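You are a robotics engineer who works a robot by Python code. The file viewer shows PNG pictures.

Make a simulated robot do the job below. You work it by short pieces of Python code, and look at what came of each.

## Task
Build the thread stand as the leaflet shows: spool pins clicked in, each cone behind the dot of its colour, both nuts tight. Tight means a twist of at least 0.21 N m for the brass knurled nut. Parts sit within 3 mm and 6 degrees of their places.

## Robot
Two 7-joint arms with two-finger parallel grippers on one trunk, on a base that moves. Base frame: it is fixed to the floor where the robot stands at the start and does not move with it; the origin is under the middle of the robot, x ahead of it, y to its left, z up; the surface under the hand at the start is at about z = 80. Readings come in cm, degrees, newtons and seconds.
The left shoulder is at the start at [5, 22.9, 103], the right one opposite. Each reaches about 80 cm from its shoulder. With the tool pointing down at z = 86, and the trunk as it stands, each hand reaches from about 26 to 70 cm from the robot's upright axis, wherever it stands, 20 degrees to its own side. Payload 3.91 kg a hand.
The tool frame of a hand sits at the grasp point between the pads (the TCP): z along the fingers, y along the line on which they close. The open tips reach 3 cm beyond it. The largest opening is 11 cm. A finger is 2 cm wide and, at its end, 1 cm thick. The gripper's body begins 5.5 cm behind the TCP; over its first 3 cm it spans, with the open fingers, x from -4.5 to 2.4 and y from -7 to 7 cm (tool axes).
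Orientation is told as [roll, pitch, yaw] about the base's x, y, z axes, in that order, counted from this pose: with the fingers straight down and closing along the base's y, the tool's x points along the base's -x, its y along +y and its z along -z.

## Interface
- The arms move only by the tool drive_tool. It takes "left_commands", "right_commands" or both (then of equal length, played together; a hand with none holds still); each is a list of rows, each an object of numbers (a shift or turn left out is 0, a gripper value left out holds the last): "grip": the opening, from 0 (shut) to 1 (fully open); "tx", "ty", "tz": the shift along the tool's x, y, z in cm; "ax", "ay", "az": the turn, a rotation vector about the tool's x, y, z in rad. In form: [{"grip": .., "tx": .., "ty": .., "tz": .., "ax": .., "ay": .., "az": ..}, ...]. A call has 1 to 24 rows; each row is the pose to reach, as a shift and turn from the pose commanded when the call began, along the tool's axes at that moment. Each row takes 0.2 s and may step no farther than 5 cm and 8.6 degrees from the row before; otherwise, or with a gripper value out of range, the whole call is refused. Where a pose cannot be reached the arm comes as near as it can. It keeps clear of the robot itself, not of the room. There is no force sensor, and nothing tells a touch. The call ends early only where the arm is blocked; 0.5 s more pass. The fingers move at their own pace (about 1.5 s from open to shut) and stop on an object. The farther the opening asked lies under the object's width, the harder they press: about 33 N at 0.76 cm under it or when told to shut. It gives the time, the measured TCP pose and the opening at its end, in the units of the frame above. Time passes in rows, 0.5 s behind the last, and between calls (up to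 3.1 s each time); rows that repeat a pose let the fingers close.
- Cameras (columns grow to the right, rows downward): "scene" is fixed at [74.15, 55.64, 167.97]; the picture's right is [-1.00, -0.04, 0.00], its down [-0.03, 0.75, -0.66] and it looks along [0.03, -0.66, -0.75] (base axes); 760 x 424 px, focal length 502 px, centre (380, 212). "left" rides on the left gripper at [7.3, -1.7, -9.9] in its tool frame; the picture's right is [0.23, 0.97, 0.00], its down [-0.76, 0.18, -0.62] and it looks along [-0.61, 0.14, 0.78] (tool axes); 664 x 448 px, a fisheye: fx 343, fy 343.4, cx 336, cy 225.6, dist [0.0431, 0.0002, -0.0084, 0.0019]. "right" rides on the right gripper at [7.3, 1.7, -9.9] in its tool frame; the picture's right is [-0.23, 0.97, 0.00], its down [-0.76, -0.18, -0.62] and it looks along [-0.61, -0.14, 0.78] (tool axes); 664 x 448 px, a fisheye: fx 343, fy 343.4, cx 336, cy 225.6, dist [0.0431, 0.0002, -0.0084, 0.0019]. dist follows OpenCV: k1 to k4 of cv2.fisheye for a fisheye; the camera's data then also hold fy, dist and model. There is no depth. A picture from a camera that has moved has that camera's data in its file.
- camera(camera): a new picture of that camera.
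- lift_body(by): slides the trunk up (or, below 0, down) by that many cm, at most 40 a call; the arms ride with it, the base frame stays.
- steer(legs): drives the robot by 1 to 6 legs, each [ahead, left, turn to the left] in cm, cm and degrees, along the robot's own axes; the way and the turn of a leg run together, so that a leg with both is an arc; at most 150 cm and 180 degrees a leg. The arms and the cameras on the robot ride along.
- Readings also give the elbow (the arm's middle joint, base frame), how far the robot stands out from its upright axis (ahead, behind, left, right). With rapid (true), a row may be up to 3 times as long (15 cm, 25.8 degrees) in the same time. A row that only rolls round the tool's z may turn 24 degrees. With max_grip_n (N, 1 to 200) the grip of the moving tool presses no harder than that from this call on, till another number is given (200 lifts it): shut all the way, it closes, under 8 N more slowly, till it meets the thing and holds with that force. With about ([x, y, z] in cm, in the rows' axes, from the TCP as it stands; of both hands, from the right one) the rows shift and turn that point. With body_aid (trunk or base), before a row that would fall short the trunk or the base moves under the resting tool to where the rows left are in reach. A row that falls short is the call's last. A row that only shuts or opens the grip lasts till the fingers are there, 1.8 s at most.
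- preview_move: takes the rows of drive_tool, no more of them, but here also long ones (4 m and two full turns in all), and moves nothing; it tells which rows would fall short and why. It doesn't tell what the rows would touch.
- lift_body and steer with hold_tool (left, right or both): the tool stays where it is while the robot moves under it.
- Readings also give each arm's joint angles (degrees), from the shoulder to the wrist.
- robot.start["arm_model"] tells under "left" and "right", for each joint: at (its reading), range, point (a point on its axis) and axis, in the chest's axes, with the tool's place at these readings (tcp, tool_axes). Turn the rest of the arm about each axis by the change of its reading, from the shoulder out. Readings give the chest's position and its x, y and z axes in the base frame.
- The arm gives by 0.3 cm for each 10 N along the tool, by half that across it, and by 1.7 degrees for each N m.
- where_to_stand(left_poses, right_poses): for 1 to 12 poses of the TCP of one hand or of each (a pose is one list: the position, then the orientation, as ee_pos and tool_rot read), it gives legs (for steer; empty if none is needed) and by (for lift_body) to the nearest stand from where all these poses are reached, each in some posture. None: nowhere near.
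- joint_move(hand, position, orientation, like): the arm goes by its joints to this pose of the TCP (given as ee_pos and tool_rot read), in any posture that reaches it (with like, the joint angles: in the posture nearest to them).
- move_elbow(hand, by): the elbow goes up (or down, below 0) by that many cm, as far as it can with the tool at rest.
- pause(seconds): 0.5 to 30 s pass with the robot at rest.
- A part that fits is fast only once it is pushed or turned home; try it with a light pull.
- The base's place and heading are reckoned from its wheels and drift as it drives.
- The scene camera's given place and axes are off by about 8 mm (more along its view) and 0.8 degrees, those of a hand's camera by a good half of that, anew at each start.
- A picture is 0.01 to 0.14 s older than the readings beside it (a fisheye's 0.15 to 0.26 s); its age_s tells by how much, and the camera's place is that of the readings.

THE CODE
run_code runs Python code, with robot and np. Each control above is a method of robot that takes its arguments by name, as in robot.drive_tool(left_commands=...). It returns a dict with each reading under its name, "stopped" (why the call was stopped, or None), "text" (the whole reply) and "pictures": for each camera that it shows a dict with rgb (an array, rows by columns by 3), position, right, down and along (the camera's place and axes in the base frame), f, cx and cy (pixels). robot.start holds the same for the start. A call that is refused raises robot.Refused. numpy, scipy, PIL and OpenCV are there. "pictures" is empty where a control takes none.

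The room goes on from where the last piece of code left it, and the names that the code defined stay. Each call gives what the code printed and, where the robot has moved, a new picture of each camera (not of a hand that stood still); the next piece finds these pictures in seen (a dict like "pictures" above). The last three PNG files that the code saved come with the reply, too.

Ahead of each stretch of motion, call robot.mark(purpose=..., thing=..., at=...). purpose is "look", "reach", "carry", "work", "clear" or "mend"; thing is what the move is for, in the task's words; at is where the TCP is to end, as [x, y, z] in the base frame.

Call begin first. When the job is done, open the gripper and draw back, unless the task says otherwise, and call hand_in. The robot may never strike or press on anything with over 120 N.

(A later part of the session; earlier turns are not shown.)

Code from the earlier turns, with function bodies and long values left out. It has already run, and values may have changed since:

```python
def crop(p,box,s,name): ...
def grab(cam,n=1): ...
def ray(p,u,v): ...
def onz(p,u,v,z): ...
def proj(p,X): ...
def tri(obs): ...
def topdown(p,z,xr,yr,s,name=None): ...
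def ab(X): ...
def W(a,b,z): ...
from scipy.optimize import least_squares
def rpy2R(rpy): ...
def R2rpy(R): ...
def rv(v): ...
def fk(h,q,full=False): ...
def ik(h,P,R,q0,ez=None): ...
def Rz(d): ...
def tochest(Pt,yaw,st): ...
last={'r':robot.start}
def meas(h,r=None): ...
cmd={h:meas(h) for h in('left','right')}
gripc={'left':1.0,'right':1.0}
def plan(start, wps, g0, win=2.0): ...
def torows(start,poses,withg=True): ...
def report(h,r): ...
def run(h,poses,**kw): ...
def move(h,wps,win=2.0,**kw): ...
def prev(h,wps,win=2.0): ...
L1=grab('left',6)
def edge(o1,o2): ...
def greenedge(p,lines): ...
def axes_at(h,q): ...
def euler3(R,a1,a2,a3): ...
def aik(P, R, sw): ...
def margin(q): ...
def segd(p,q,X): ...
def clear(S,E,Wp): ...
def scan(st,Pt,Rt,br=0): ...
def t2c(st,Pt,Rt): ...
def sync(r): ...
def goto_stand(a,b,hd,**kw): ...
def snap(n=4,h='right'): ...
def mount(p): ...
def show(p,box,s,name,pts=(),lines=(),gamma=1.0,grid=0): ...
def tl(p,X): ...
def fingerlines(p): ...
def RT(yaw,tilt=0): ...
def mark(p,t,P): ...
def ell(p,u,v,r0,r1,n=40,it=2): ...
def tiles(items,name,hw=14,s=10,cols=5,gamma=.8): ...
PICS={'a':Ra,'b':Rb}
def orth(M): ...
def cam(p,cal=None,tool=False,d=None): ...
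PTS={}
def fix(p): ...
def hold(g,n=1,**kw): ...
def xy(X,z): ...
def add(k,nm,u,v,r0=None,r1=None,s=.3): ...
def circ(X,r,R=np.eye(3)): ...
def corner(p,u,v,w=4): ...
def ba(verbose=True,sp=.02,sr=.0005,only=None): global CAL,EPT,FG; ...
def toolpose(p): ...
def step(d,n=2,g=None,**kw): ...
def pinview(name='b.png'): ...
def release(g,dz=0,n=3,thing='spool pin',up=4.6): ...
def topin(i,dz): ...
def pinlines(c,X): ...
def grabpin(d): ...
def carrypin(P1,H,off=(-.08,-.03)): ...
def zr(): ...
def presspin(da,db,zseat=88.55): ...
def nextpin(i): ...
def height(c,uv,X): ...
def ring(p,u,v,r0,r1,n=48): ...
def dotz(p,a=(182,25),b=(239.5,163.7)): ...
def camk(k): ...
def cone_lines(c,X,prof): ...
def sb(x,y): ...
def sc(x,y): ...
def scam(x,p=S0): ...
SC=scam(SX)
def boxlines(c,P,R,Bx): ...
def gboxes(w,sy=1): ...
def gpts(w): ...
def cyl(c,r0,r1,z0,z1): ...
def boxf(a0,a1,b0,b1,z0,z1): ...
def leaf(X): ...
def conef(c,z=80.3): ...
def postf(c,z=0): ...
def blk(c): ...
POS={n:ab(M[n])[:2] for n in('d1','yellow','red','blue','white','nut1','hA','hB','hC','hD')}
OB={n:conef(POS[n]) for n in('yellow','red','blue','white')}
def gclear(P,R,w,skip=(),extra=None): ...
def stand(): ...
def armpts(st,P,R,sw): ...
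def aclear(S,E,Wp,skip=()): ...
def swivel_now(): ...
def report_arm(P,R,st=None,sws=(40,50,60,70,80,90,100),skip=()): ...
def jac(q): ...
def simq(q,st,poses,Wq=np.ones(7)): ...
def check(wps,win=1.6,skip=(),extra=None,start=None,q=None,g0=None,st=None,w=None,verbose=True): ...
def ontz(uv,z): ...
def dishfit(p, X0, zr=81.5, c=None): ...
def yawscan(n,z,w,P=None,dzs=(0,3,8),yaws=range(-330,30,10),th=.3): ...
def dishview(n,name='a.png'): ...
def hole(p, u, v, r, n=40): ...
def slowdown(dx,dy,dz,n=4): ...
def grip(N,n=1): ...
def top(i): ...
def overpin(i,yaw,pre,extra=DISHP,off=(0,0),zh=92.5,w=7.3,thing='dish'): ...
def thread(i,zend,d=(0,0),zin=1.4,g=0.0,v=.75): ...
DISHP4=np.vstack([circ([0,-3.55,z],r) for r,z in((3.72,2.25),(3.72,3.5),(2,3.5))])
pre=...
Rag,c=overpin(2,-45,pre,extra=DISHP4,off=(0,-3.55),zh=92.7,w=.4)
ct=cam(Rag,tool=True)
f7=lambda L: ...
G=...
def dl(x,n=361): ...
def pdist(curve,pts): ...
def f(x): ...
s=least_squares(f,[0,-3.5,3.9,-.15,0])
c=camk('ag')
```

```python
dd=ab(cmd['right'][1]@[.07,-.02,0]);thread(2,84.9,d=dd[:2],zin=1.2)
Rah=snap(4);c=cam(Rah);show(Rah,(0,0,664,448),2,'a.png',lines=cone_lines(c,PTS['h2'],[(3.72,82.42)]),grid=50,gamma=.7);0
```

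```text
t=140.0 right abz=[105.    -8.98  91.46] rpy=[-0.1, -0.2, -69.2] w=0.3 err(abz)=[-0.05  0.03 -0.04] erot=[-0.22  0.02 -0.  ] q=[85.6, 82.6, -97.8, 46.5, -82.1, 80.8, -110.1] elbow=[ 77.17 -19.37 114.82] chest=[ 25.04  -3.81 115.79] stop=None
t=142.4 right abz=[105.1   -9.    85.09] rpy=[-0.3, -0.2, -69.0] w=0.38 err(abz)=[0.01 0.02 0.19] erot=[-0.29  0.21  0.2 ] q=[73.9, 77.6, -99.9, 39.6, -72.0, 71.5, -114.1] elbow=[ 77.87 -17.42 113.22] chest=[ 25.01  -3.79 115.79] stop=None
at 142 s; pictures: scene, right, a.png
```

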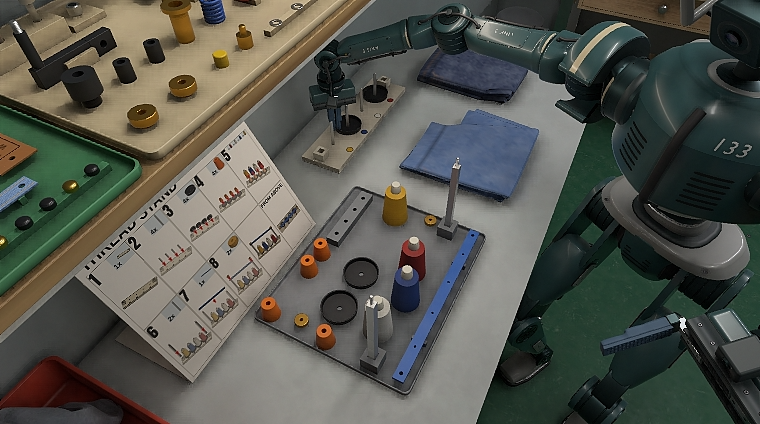

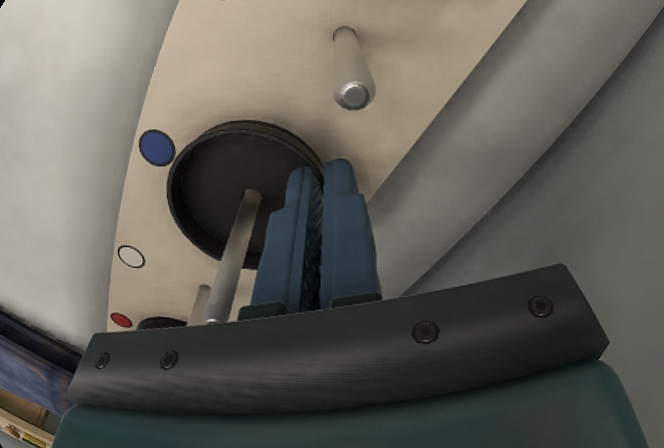

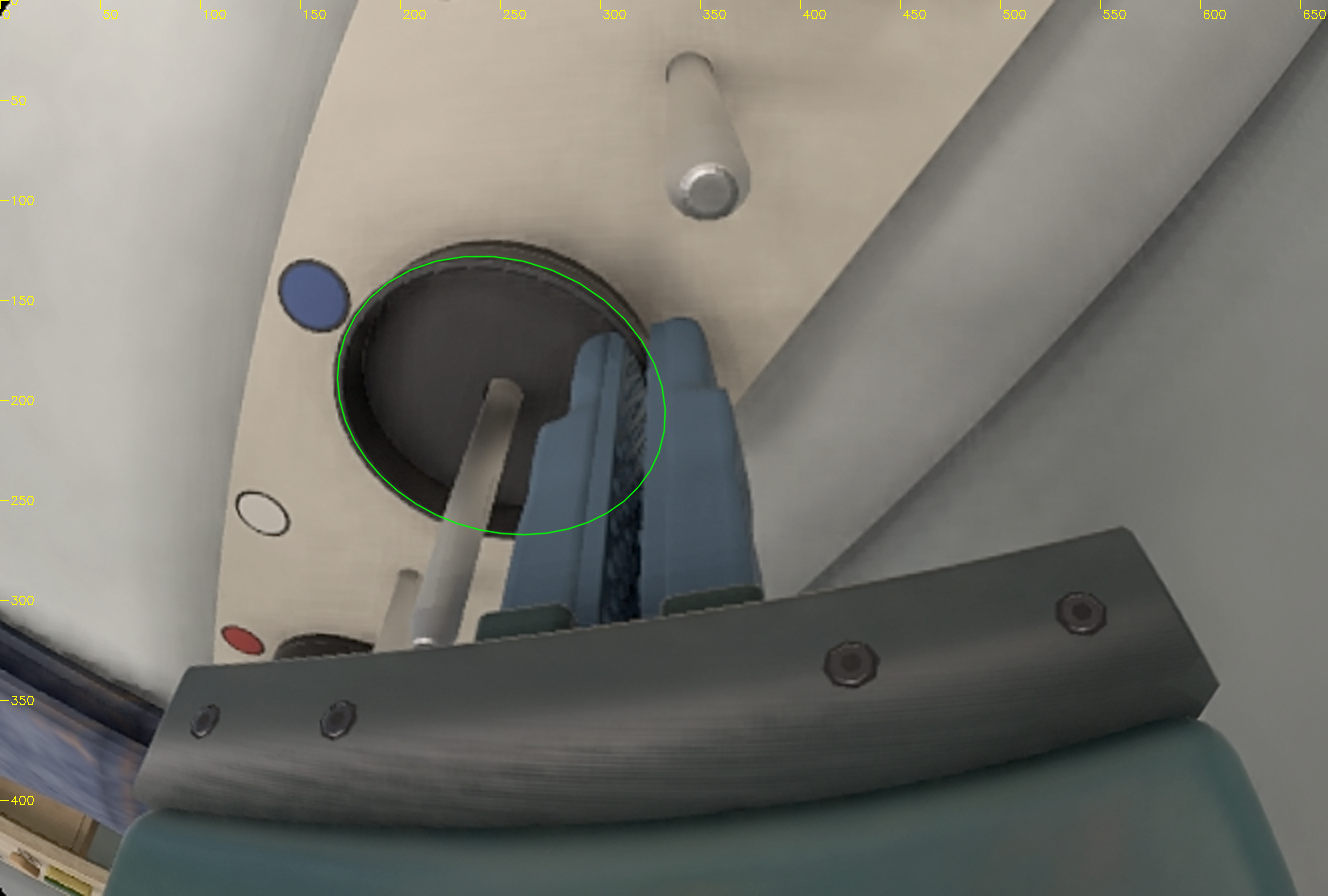

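```python
its=[];PICS['ah']=Rah;Rah['ep']=3
add('ah','bdot',*ring(Rah,156.7,147.5,13,22));add('ah','wdot',*ring(Rah,131,256,8,17),s=.5);add('ah','rdot',121,319.7,s=.7);add('ah','t1',354,95.7,s=.7);add('ah','h1',344.3,37.5,s=.7);add('ah','h3',203.8,289.5,s=1)
D=ba(sp=.05,sr=.001,only=['h1','h2','t1','t2','t3']);print(D['ah'])
OB['dish2']=[cyl(ab(PTS['h2']),3.75,3.75,81.2,82.45)]
run('right',release(.15,0,n=2,thing='dish',up=9))
P,R=cmd['right'];mark('reach','dish',W(*POS['d3'],83.6))
wp=[dict(P=xy(P,87),v=1.5),dict(P=xy(P,93.5),v=3),dict(P=W(84,18,96),R=RT(-85),g=.845),dict(P=W(*POS['d3'],95.5),R=RT(-105),v=3.5),dict(P=W(*POS['d3'],85.4),v=2)]
n1=check(wp,skip=['dish2','d3']);check([dict(P=W(*POS['d3'],83.6))],skip=['d3'],**n1)
```

```text
cal [-0.    0.52  0.34] [-0.33  0.11  0.52] sd [0.03 0.02 0.07] [0.08 0.08 0.06] finger [0.96 0.06 2.99] cost 102.9 ep {0: array([0.07, 0.17, 0.07]), 1: array([0.  , 0.21, 0.07]), 2: array([-0.08, -0.  , -0.02])}
  h1 [102.64  -3.57  81.24] [0.03 0.04 0.08]
  h2 [102.67 -11.56  81.25] [0.03 0.04 0.08]
  t1 [102.67  -3.61  88.62] [0.03 0.05 0.2 ]
  t2 [102.62 -11.56  88.66] [0.03 0.06 0.09]
  t3 [102.78 -19.6   88.62] [0.03 0.04 0.08]
[('ag', 't3', [1.09, 1.61]), ('ag', 'h1', [-0.32, -0.79]), ('ah', 'h3', [1.5, -0.73]), ('b', 'pc2', [0.32, 0.93]), ('b', 'd2', [-0.93, -0.03]), ('i', 'rack3', [-0.89, 1.0]), ('k', 'rack4', [0.12, 0.87]), ('a', 'f1-1', [-0.32, -1.07]), ('c', 'f-1-1', [0.04, 0.74])]
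[-0.03  0.01 -0.06  0.   -0.    0.  ]
t=143.2 right abz=[105.08  -8.95  85.05] rpy=[-0.2, -0.1, -69.0] w=1.67 err(abz)=[-0.    0.06  0.15] erot=[-0.16  0.15  0.2 ] q=[73.8, 77.6, -99.8, 39.7, -71.9, 71.4, -114.1] elbow=[ 78.   -17.45 113.29] chest=[ 25.01  -3.79 115.79] stop=None
23 rows; hand (0.71, 'pin2', 0) arm (4.6, 'wall', 0) joint margin (27, 11) reach 58.3 end q [ 81.  45. -97.  77. -93.  76.  19.] elbow [ 76.8  -0.2 111.8]
2 rows; hand (1.99, 'blue', 1) arm (7.9, 'post2', 1) joint margin (40, 0) reach 50.7 end q [ 79.  44. -97.  75. -94.  74.  19.] elbow [ 76.6   0.1 111.1]
at 143 s; pictures: scene, right
```

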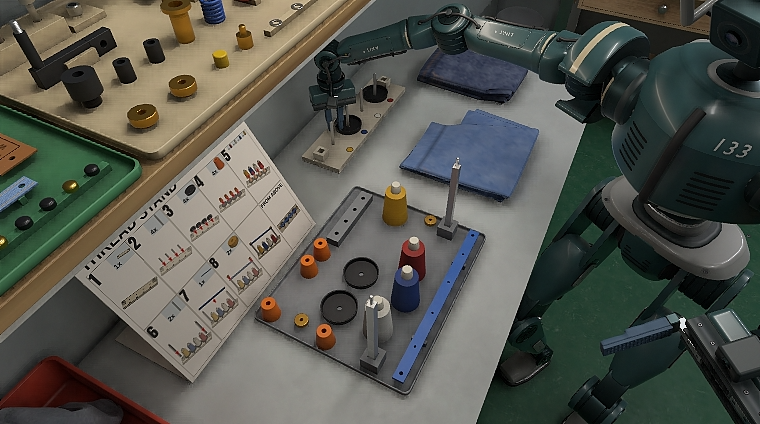

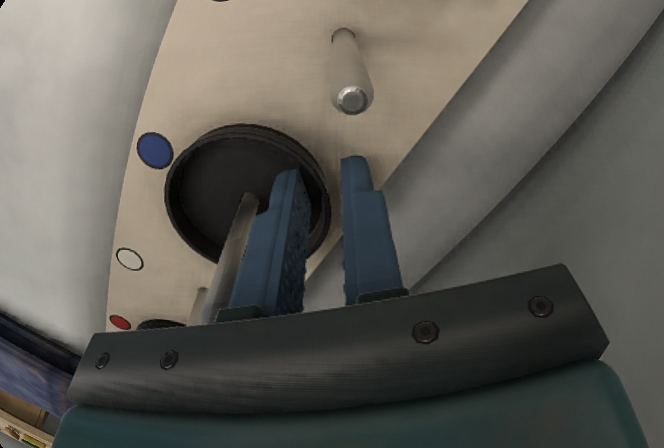

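```python
move('right',wp,win=1.6)
def dishview(n):
    p=snap(4);c=cam(p);uv=proj(c,W(*POS[n],80.53));h=hole(p,*uv,9);d=c['R'].T@(onz(c,*h,80.53)-c['P']);print(ab(c['P']),uv,h,d)
    X=onz(c,*h,80.53);show(p,(130,40,530,340),3,'a.png',lines=cone_lines(c,X,[(3.72,81.45),(.47,80.53)])+[(proj(c,tl(c,[[1,s*p['w']/2,z],[-1,s*p['w']/2,z]])),(255,0,0)) for s in(1,-1) for z in[c['P'][2]-81.45]],gamma=.6,grid=20);return p,d
Rai,d=dishview('d3')
```

```text
t=148.2 right abz=[76.34 28.86 85.21] rpy=[-0.1, 0.0, -129.0] w=9.3 err(abz)=[-0.22 -0.08 -0.19] erot=[0.06 0.08 0.2 ] q=[80.4, 45.6, -96.4, 77.5, -93.8, 75.6, 19.4] elbow=[ 76.59  -0.52 111.61] chest=[ 25.14  -3.9  115.85] stop=None
[76.32 28.88 85.09] [328.98 162.08] [328.37 160.74] [0.19 0.2  4.56]
at 148 s; pictures: scene, right, a.png
```

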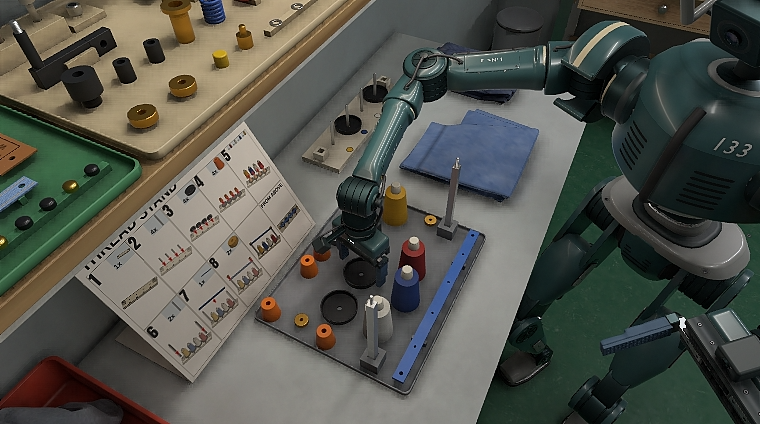

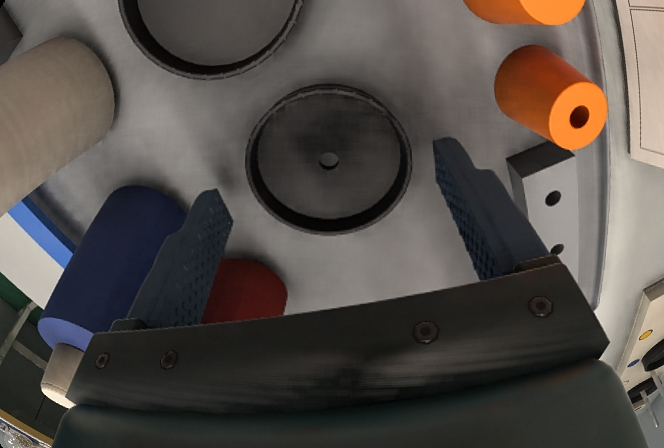

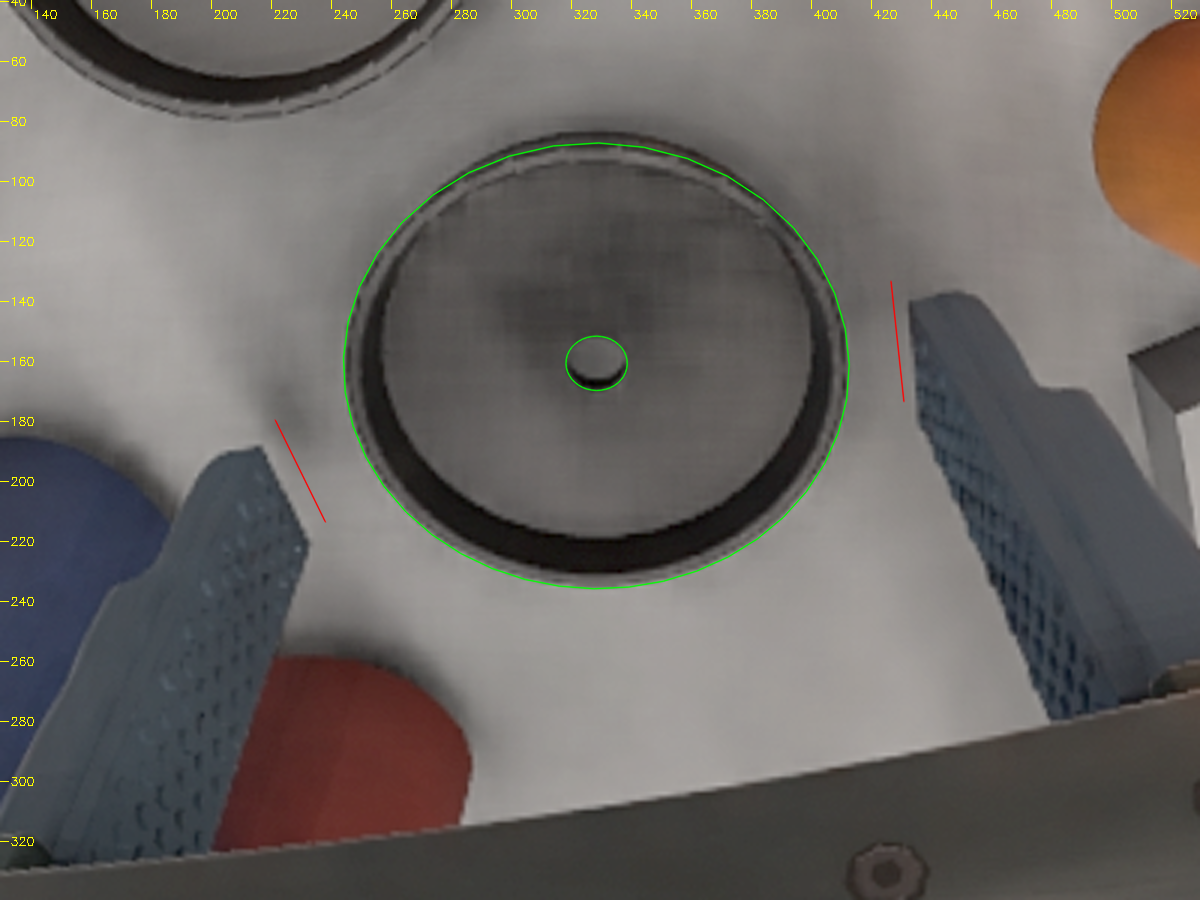

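```python
def takedish(n,d):
    slowdown(d[0],d[1],d[2]-3.0);w=grip(15);assert 7.1<w<7.6,w
    del OB[n];p=snap(3);h=hole(p,324,183,10);o=ontz(h,3.0);print('in hand',h,o);return o
o=takedish('d3',d);P,R=cmd['right']
Raj,c=overpin(3,-105,[dict(P=P+[0,0,1.5],v=1),dict(P=xy(P,95.8),v=3),dict(P=W(87,10,95.8))],off=o[:2])
show(Raj,(295,150,355,210),12,'b.png',lines=[proj(c,circ(top(3),.24))],gamma=.6,grid=10);0
```

```text
t=149.3 right abz=[76.73 29.06 83.69] rpy=[-0.1, 0.0, -129.0] w=9.3 err(abz)=[-0.06 -0.02 -0.15] erot=[0.06 0.08 0.2 ] q=[78.9, 44.8, -96.7, 75.6, -94.2, 74.1, 18.5] elbow=[ 76.31   0.21 110.94] chest=[ 25.15  -3.89 115.85] stop=None
t=151.1 right abz=[76.72 29.05 83.69] rpy=[-0.1, 0.0, -129.0] w=7.14 err(abz)=[-0.07 -0.02 -0.15] erot=[0.06 0.08 0.2 ] q=[78.9, 44.8, -96.7, 75.6, -94.2, 74.1, 18.5] elbow=[ 76.31   0.21 110.94] chest=[ 25.14  -3.9  115.85] stop=None
in hand [324.57 181.83] [0.04 0.01 3.  ]
22 rows; hand (1.79, 'd1', 0) arm (6.9, 'wall', 19) joint margin (27, 6) reach 55.7 end q [ 89.  98. -99.  56. -84.  82. -56.] elbow [ 74.1 -27.6 115.6]
t=155.8 right abz=[102.67 -19.55  92.54] rpy=[0.0, -0.3, -129.1] w=7.14 err(abz)=[-0.09  0.08  0.04] erot=[-0.23  0.19  0.1 ] q=[87.4, 97.6, -97.8, 54.7, -83.9, 81.9, -56.8] elbow=[ 74.16 -26.63 115.62] chest=[ 25.13  -3.92 115.67] stop=None
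[102.68 -19.61  92.39]
at 156 s; pictures: scene, right, a.png, b.png
```

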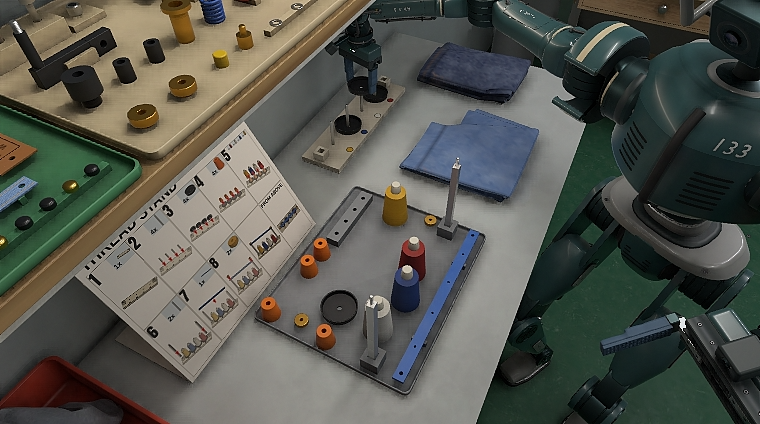

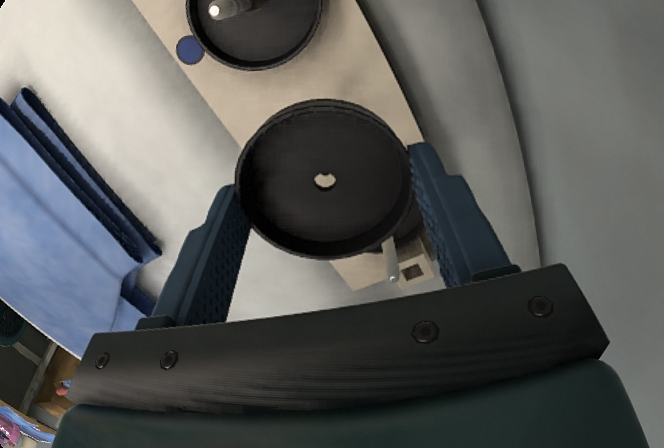

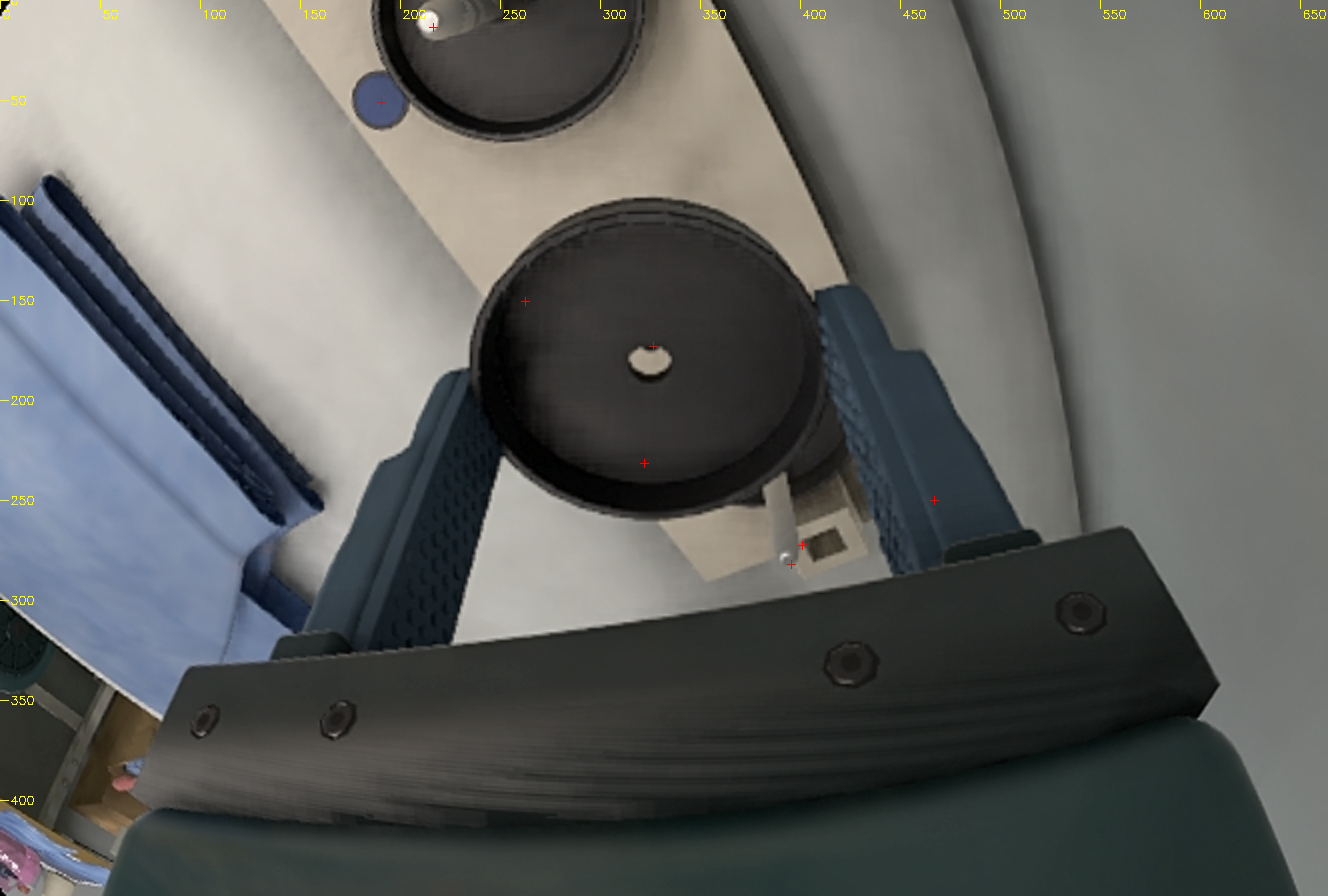

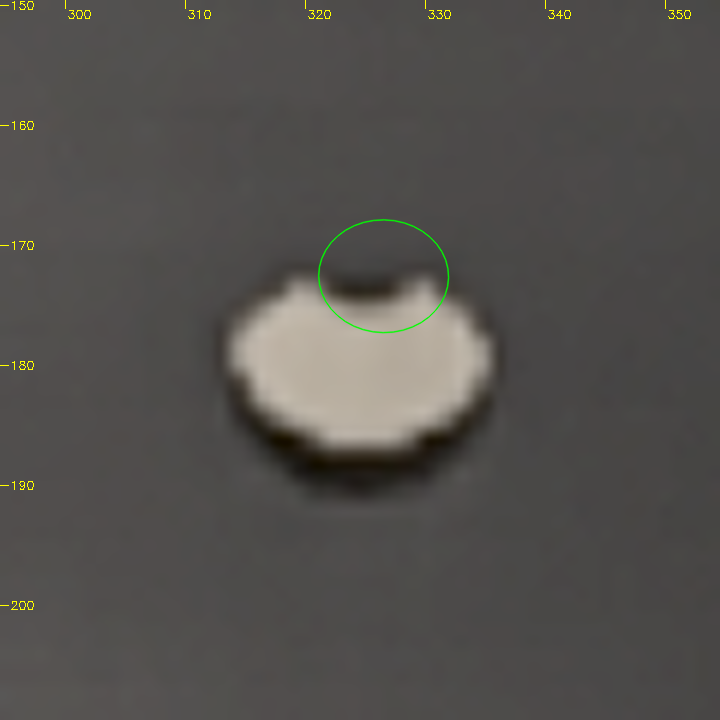

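```python
thread(3,84.55,d=(0,.03))
OB['dish3']=[cyl(ab(PTS['h3']),3.75,3.75,81.2,82.45)]
p=snap(3);show(p,(0,0,664,448),2,'a.png',lines=cone_lines(cam(p),PTS['h3'],[(3.72,82.42)]),gamma=.7)
POS['d1']=np.array([76.5,38.25]);yawscan('d1',83.6,9.2)
P,R=cmd['right']
wp=[dict(P=xy(P,94),v=2.5),dict(P=W(85,15,96),g=.836),dict(P=W(*POS['d1'],95.5),R=RT(-135),v=3.5),dict(P=W(*POS['d1'],85.4),v=2)]
n1=check(wp,skip=['dish3','d1','plate'],g0=.8);check([dict(P=W(*POS['d1'],83.6))],skip=['d1'],**n1)
```

```text
t=156.9 right abz=[102.74 -19.54  91.1 ] rpy=[0.0, -0.3, -129.1] w=7.14 err(abz)=[-0.01  0.06  0.  ] erot=[-0.23  0.19  0.1 ] q=[86.1, 97.1, -100.1, 54.3, -81.6, 79.1, -57.0] elbow=[ 74.24 -26.93 115.33] chest=[ 25.13  -3.92 115.67] stop=None
t=159.1 right abz=[102.63 -19.65  84.94] rpy=[0.0, -0.2, -129.2] w=7.14 err(abz)=[-0.05 -0.07  0.39] erot=[-0.15  0.13 -0.  ] q=[78.8, 91.9, -110.4, 49.0, -67.9, 67.2, -60.9] elbow=[ 75.05 -24.45 114.97] chest=[ 24.95  -3.94 115.76] stop=None
d1 [(-320, 0.96, 'hB'), (-310, 1.14, 'white'), (-300, 0.71, 'white'), (-250, 0.67, 'white'), (-240, 0.99, 'white'), (-230, 0.71, 'nut1'), (-220, 0.8, 'nut1'), (-210, 0.71, 'nut1'), (-200, 0.69, 'hB'), (-140, 0.96, 'hB'), (-130, 1.14, 'white'), (-120, 0.71, 'white'), (-70, 0.67, 'white'), (-60, 0.99, 'white'), (-50, 0.71, 'nut1'), (-40, 0.8, 'nut1'), (-30, 0.71, 'nut1'), (-20, 0.69, 'hB')]
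27 rows; hand (1.71, 'hB', 26) arm (3.5, 'post2', 26) joint margin (26, 12) reach 57.9 end q [ 79.  24. -92.  45. -93.  79.  38.] elbow [ 71.    9.3 110.3]
2 rows; hand (1.44, 'hB', 1) arm (2.5, 'post2', 1) joint margin (37, 0) reach 58.3 end q [ 78.  23. -92.  43. -93.  77.  37.] elbow [ 70.5   9.6 109.4]
at 159 s; pictures: scene, right, a.png
```

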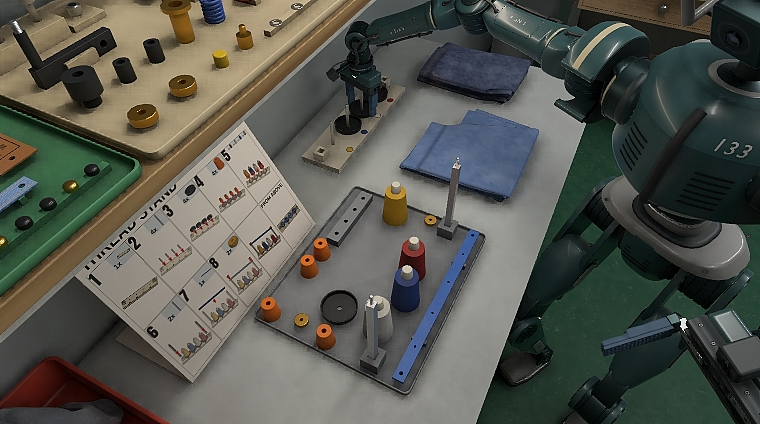

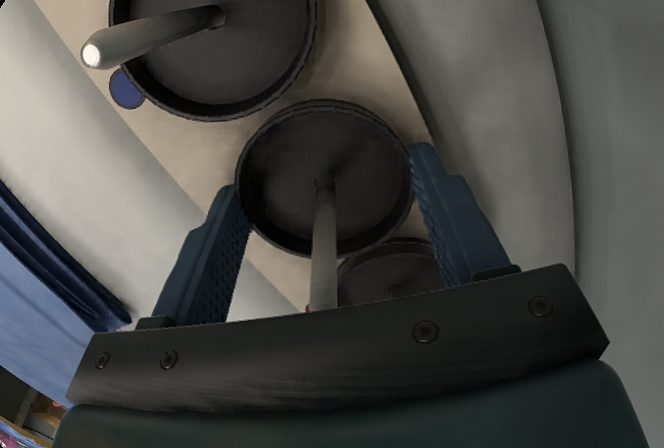

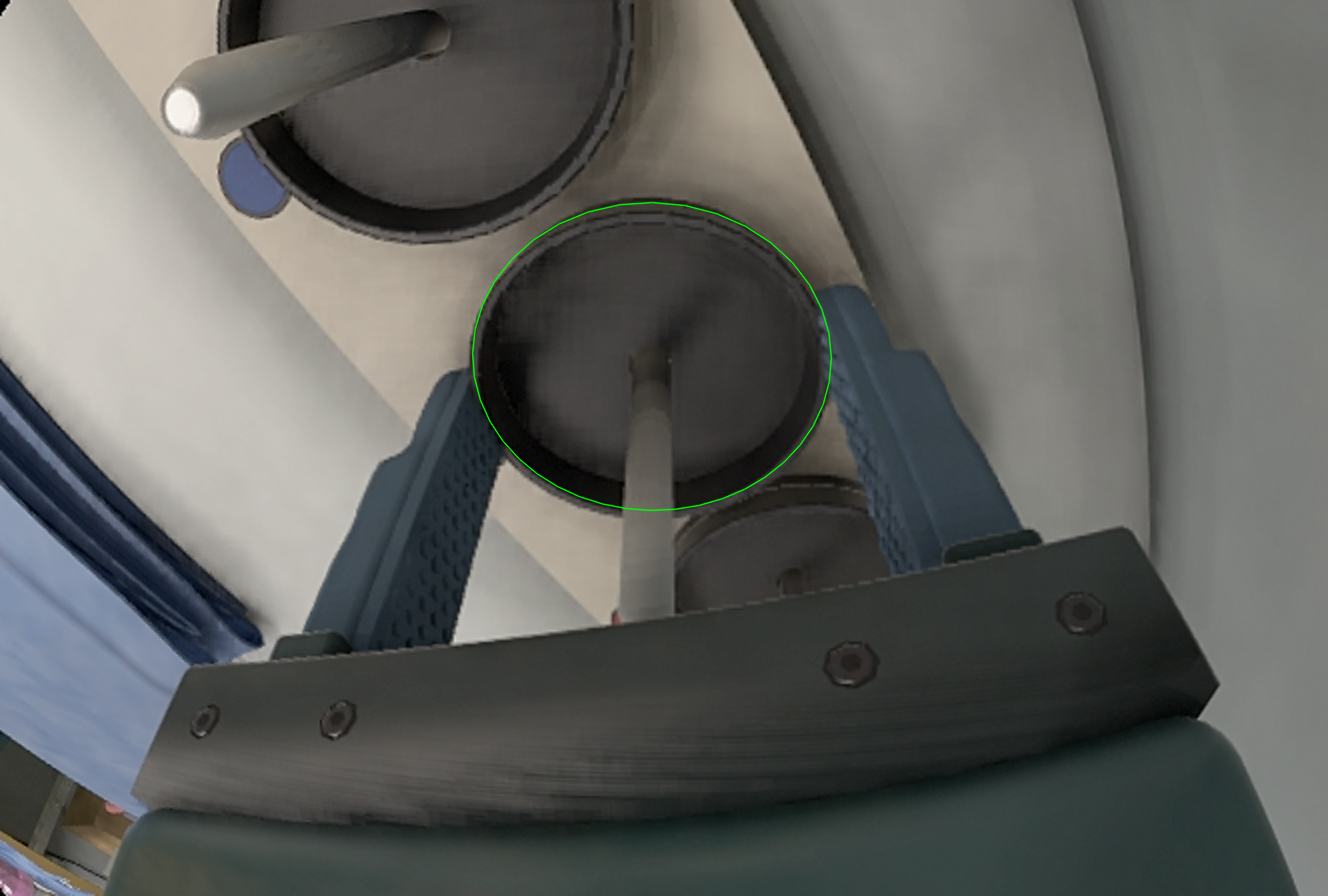

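```python
run('right',release(.8,0,n=2,thing='dish',up=9));mark('reach','dish',W(*POS['d1'],83.6))
wp[-1]=dict(P=W(*POS['d1'],87),v=2);move('right',wp,win=1.6)
def armnow():
    st=stand();o=np.array([st[0],st[1],st[3]]);Rh=Rz(st[2]);pt=fk('right',last['r']['right_joint angles'],True)[2];return aclear(Rh@pt[1]+o,Rh@pt[3]+o,Rh@pt[5]+o)
print(armnow());Rak,d=dishview('d1');check([dict(P=W(*POS['d1'],83.6))],skip=['d1'])
show(Rak,(0,0,664,448),2,'b.png',grid=50);0
```

```text
t=159.9 right abz=[102.76 -19.61  84.75] rpy=[0.0, -0.2, -129.2] w=8.8 err(abz)=[ 0.08 -0.03  0.2 ] erot=[-0.15  0.13 -0.  ] q=[78.5, 91.9, -110.8, 49.2, -67.5, 66.5, -60.8] elbow=[ 75.05 -24.45 114.97] chest=[ 25.07  -3.98 115.71] stop=None
t=166.0 right abz=[76.52 38.33 86.91] rpy=[-0.1, -0.2, -159.3] w=9.17 err(abz)=[ 0.02  0.08 -0.09] erot=[ 0.02  0.22 -0.1 ] q=[81.8, 25.6, -94.7, 47.3, -89.7, 79.0, 38.7] elbow=[ 71.19   8.98 111.84] chest=[ 25.15  -3.95 115.88] stop=None
(5.0, 'post2')
[76.53 38.21 86.85] [324.89 148.56] [328.3  146.99] [0.06 0.14 6.32]
3 rows; hand (1.44, 'hB', 2) arm (2.9, 'post2', 2) joint margin (37, 0) reach 58.3 end q [ 79.  23. -95.  42. -90.  76.  37.] elbow [ 70.5   9.7 109.9]
at 166 s; pictures: scene, right, a.png, b.png
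```

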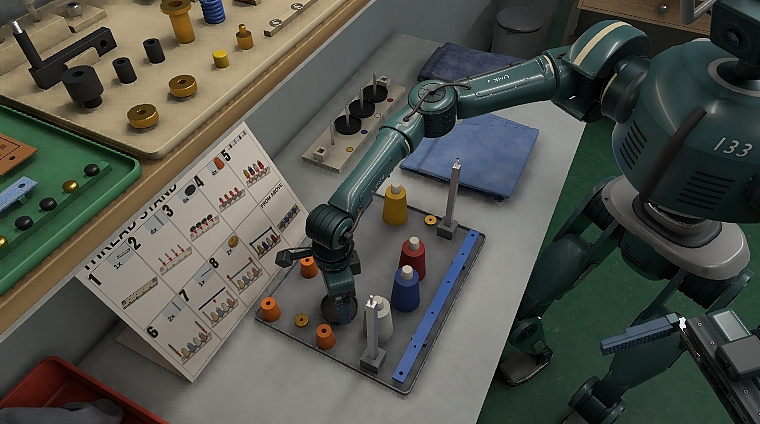

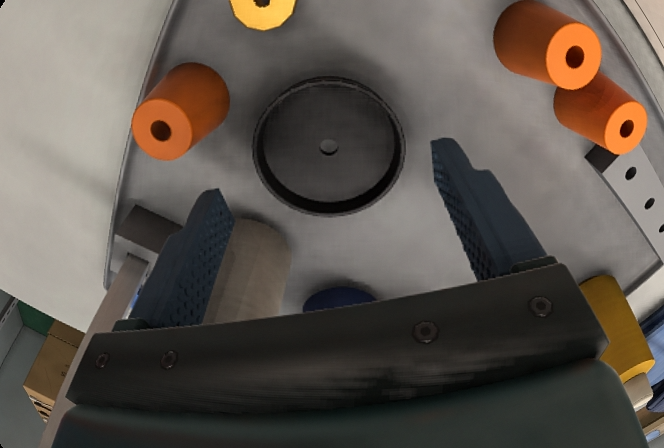

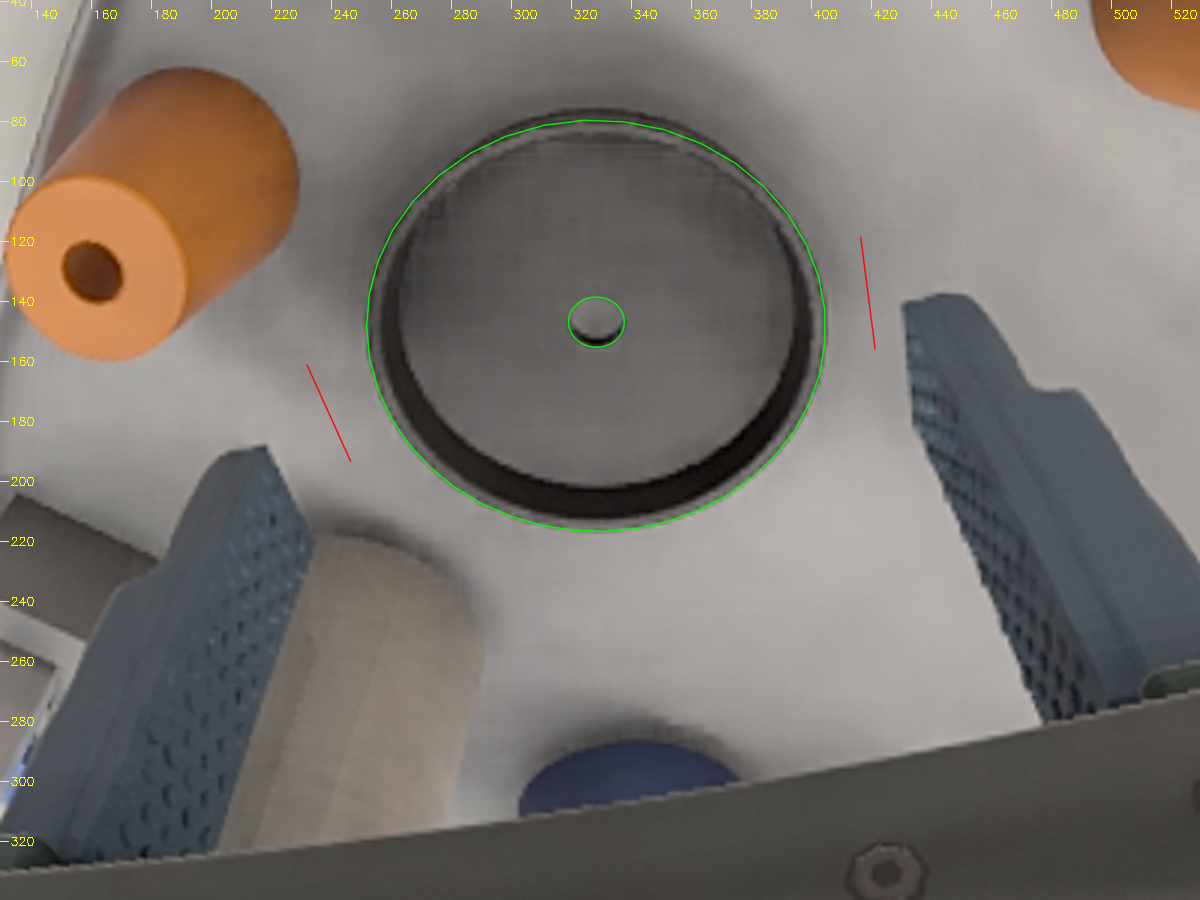

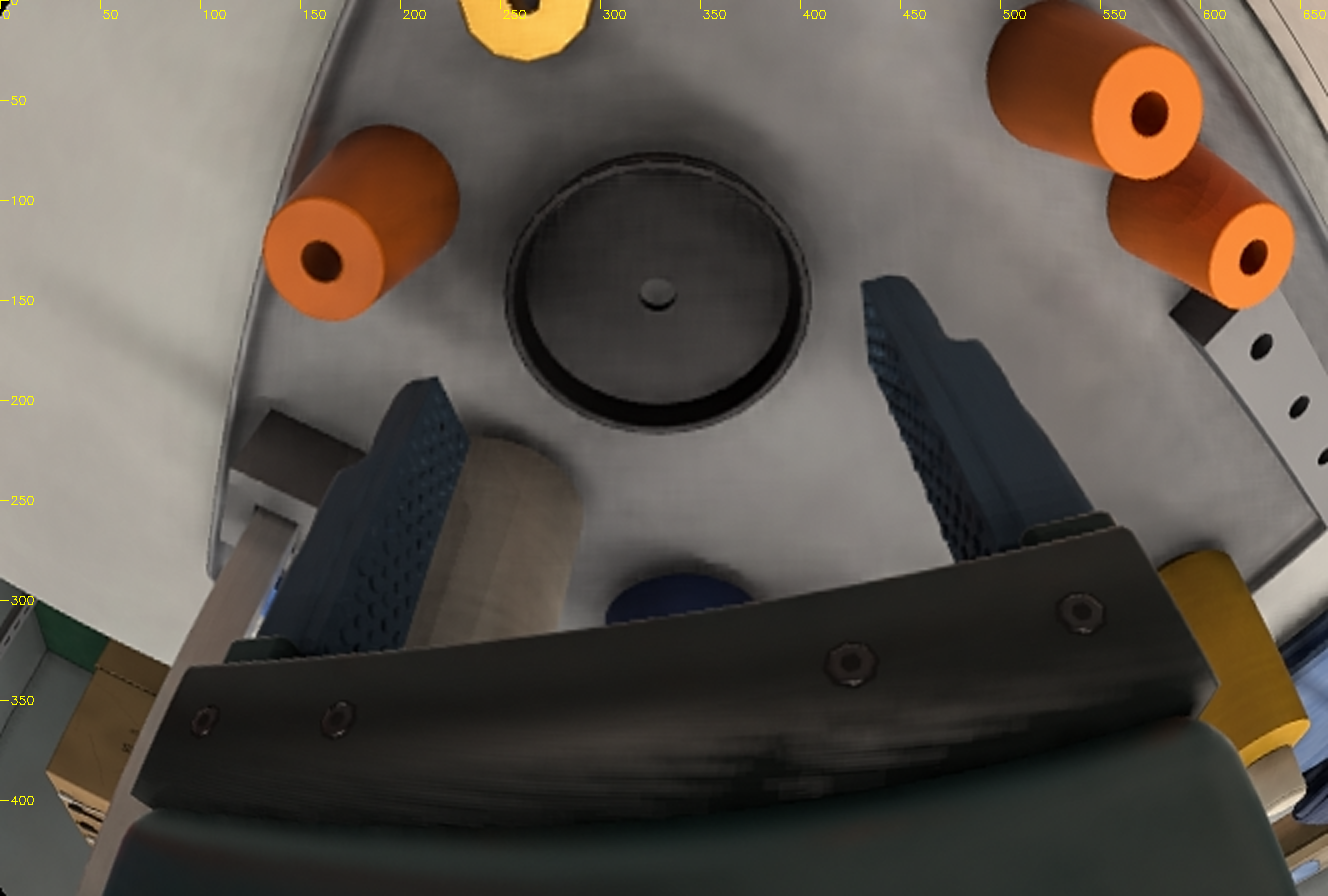

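```python
c=cam(Rak)
for n,u,v,r0,r1 in(('hB',160.5,130.5,7,14),('hC',574.5,56.5,6,14),('hD',626,128,5,12)):
    X=onz(c,*ell(Rak,u,v,r0,r1)[0],84.14);print(n,ab(X),POS[n])
    if n!='hD': POS[n]=ab(X)[:2]
def takedish(n,d):
    slowdown(d[0],d[1],d[2]-3.0,n=int(np.ceil((d[2]-3)/.48)));w=grip(15);assert 7.0<w<7.6,w
    del OB[n];p=snap(3);h=hole(p,324,183,10);o=ontz(h,3.0);print('in hand',h,o);return o
o=takedish('d1',d);P,R=cmd['right']
Ral,c=overpin(1,-105,[dict(P=P+[0,0,1.5],v=1),dict(P=xy(P,95.8),v=3),dict(P=W(88,20,95.8),R=RT(-120))],off=o[:2])
show(Ral,(295,150,355,210),12,'b.png',lines=[proj(c,circ(top(1),.24))],gamma=.6,grid=10);0
```

```text
hB [75.53 45.34 84.14] [75.43 45.39]
hC [86.96 33.09 84.14] [86.87 33.14]
hD [86.9  28.09 84.14] [86.78 28.18]
t=167.8 right abz=[76.57 38.05 83.62] rpy=[-0.1, -0.2, -159.3] w=9.17 err(abz)=[-0.07 -0.15 -0.06] erot=[ 0.02  0.22 -0.1 ] q=[78.4, 23.9, -95.0, 43.7, -90.2, 75.8, 37.0] elbow=[ 70.48   9.68 109.99] chest=[ 25.15  -3.95 115.87] stop=None
t=169.4 right abz=[76.57 38.04 83.61] rpy=[-0.1, -0.3, -159.2] w=7.15 err(abz)=[-0.07 -0.16 -0.07] erot=[-0.01  0.32 -0.  ] q=[78.4, 24.0, -95.0, 43.8, -90.2, 75.8, 37.0] elbow=[ 70.7    9.78 109.84] chest=[ 25.15  -3.96 115.87] stop=None
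in hand [324.28 184.11] [-0.07 -0.03  3.  ]
21 rows; hand (0.95, 'leaflet', 13) arm (3.1, 'post2', 0) joint margin (27, 6) reach 58.2 end q [ 87.  82. -96.  57. -86.  82. -38.] elbow [ 77.7 -19.7 115.3]
t=174.0 right abz=[102.7   -3.66  92.52] rpy=[0.0, -0.5, -129.4] w=7.15 err(abz)=[-0.02 -0.12  0.02] erot=[-0.39  0.32 -0.2 ] q=[84.4, 81.9, -92.4, 56.2, -86.5, 83.3, -39.0] elbow=[ 77.49 -19.25 115.09] chest=[ 25.07  -3.98 115.75] stop=None
[102.7   -3.71  92.41]
at 174 s; pictures: scene, right, a.png, b.png
```

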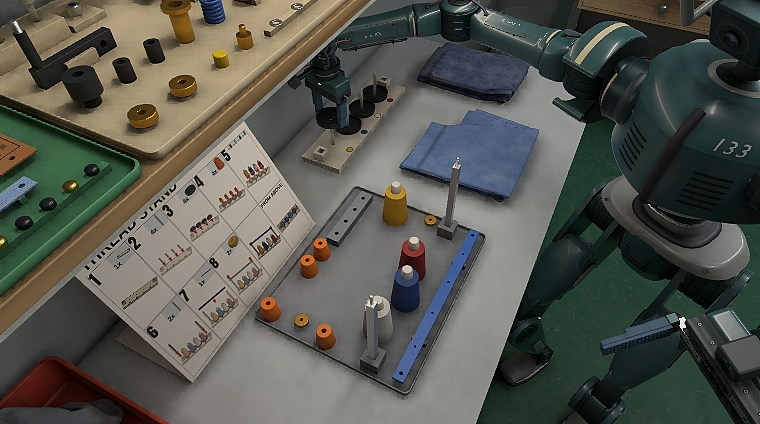

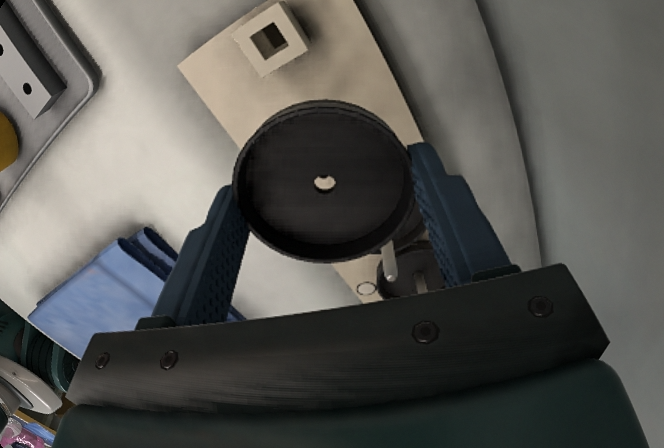

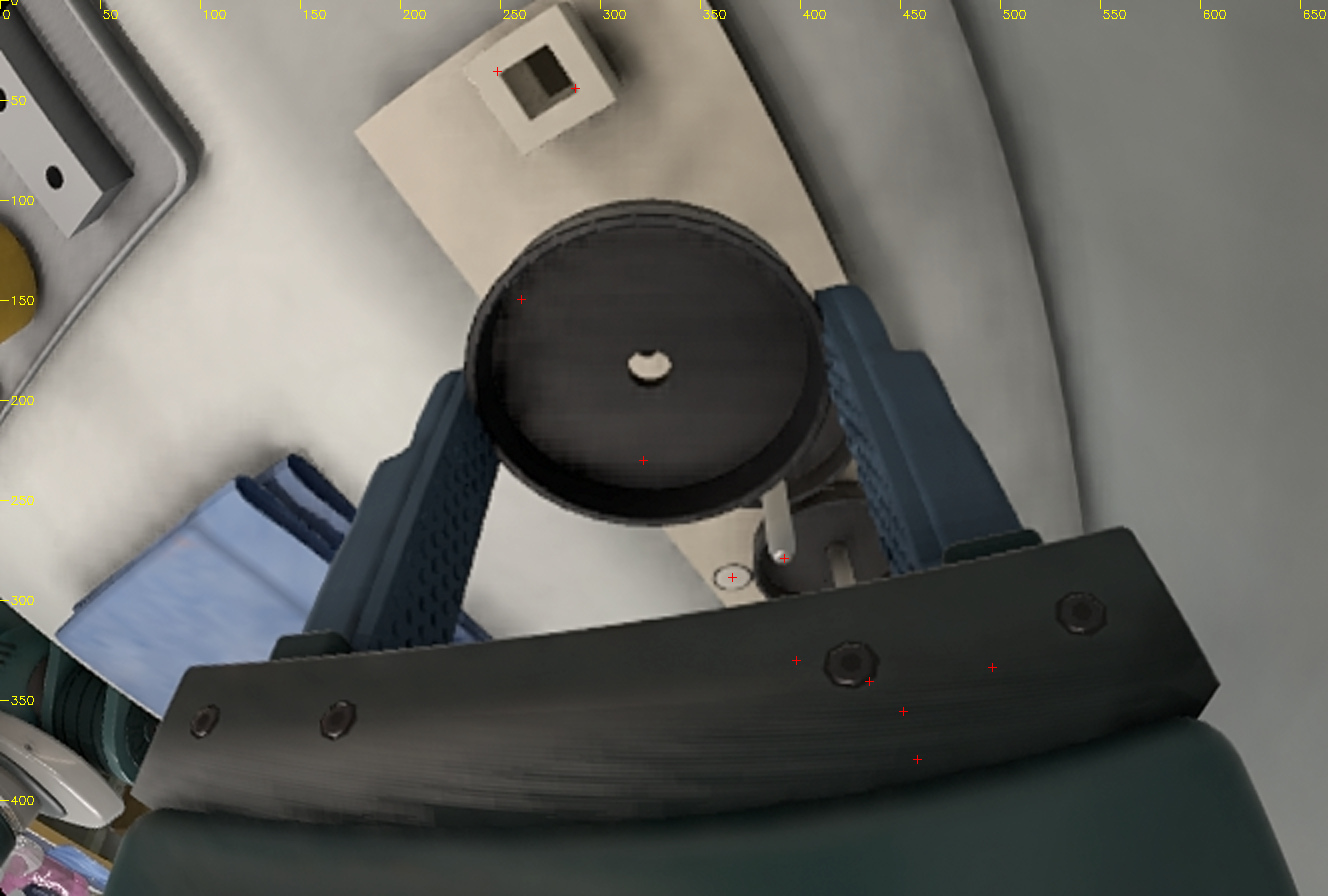

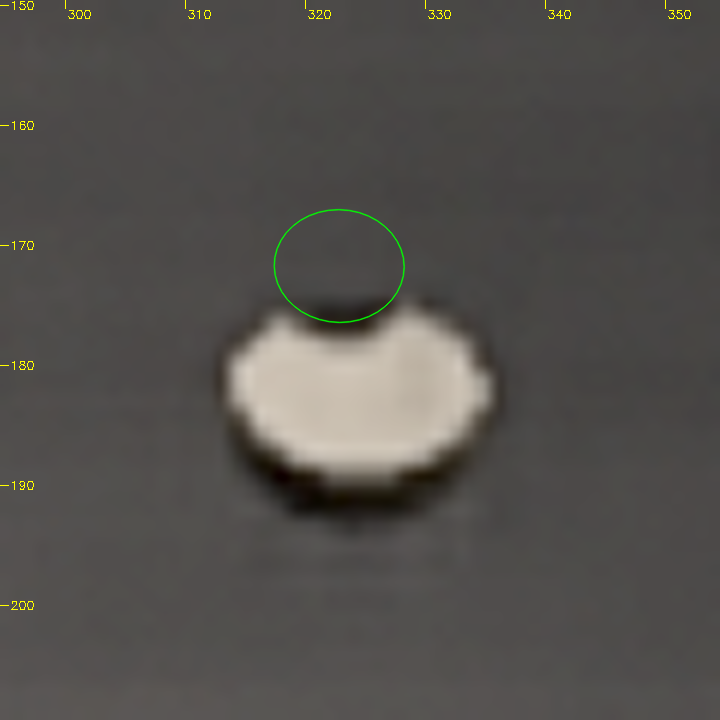

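```python
thread(1,84.5,d=(-.06,.02))
OB['dish1']=[cyl(ab(PTS['h1']),3.75,3.75,81.2,82.45)]
X,e=tri([(camk('k'),437.5,68),(camk('m'),446,137),(camk('x'),577,136)]);print('leaf corner',ab(X),e)
X2,e=tri([(camk('k'),551,49.5),(camk('m'),547.5,143.5)]);print('leaf nut',ab(X2),e)
X3,e=tri([(SC,70+22/4,110+665/4),(L1,820/2,262/2)]);print('leaf near top left',ab(X3),e)
print('bottom left',ab(onz(SC,70+492/4,110+1090/4,80.1)))
for n in('hA','hB','hC','hD'): yawscan(n,84.7,5.0,dzs=(0,3),th=.8)
```

```text
t=175.1 right abz=[102.64  -3.43  91.09] rpy=[0.0, -0.5, -129.4] w=7.15 err(abz)=[-0.02  0.1  -0.01] erot=[-0.39  0.32 -0.2 ] q=[82.4, 81.5, -93.0, 56.0, -85.3, 81.0, -38.9] elbow=[ 77.6  -19.26 114.98] chest=[ 25.07  -3.98 115.75] stop=None
t=177.4 right abz=[102.61  -3.56  84.75] rpy=[-0.1, -0.4, -129.4] w=7.15 err(abz)=[-0.02 -0.06  0.25] erot=[-0.25  0.33 -0.2 ] q=[76.6, 77.4, -100.5, 50.8, -77.0, 70.5, -41.8] elbow=[ 77.93 -17.09 113.82] chest=[ 25.09  -4.02 115.83] stop=None
leaf corner [92.55 21.42 80.36] [0.06, 0.1, 0.13]
leaf nut [95.78 23.07 85.92] [0.02, 0.02]
leaf near top left [106.58  63.73 104.45] [0.2, 0.2]
bottom left [92.41 63.45 80.1 ]
hA []
hB [(-280, 0.89, 'rim'), (-270, 1.01, 'nut1'), (-260, 0.89, 'rim'), (-100, 0.89, 'rim'), (-90, 1.01, 'nut1'), (-80, 0.89, 'rim')]
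hC []
hD []
at 177 s; pictures: scene, right
```

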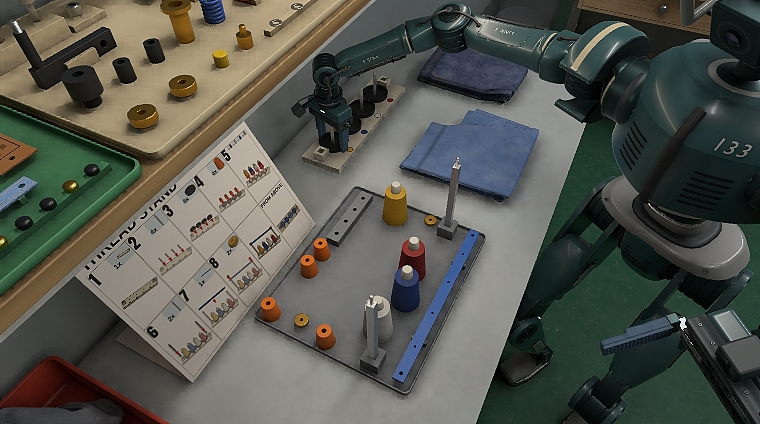

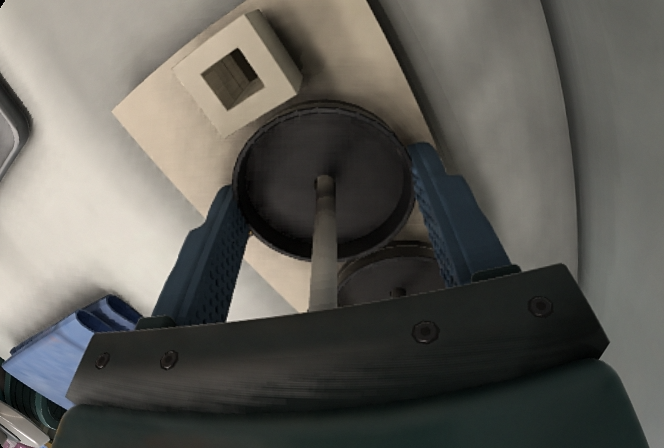

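```python
import inspect
print(OB.keys()); print(POS)
print(ab(cmd['right'][0]), gripc)
```

```text
dict_keys(['yellow', 'red', 'blue', 'white', 'hA', 'hB', 'hC', 'hD', 'nut1', 'nut2', 'post1', 'post2', 'post1blk', 'post2blk', 'pin1', 'pin2', 'pin3', 'pin4', 's1', 's2', 'bar', 'rack', 'leaflet', 'wall', 'shelf', 'rim', 'plate', 'dish4', 'dish2', 'dish3', 'dish1'])
{'d1': array([76.5 , 38.25]), 'yellow': array([77.1, 11.2]), 'red': array([67.35, 23.72]), 'blue': array([65.75, 30.52]), 'white': array([67.53, 38.84]), 'nut1': array([81.48, 44.32]), 'hA': array([88.02, 45.25]), 'hB': array([75.53, 45.34]), 'hC': array([86.96, 33.09]), 'hD': array([86.78, 28.18]), 'd2': array([78.46, 18.85]), 'd3': array([76.56, 28.94]), 'd4': array([65.67, 15.72]), 'nut2': array([69.23,  9.36]), 'h1': array([102.59,  -3.53]), 'h2': array([102.63, -11.54]), 'h3': array([102.67, -19.57]), 'h4': array([102.7 , -27.59]), 'post2': array([64.8, 10.1]), 'post1': array([65.3, 45.4]), 's1': array([102.58,   2.28]), 's2': array([102.74, -33.41])}
[102.62  -3.5   84.5 ] {'left': 1.0, 'right': 0.0}
at 177 s; pictures: none, as the robot has not moved
```

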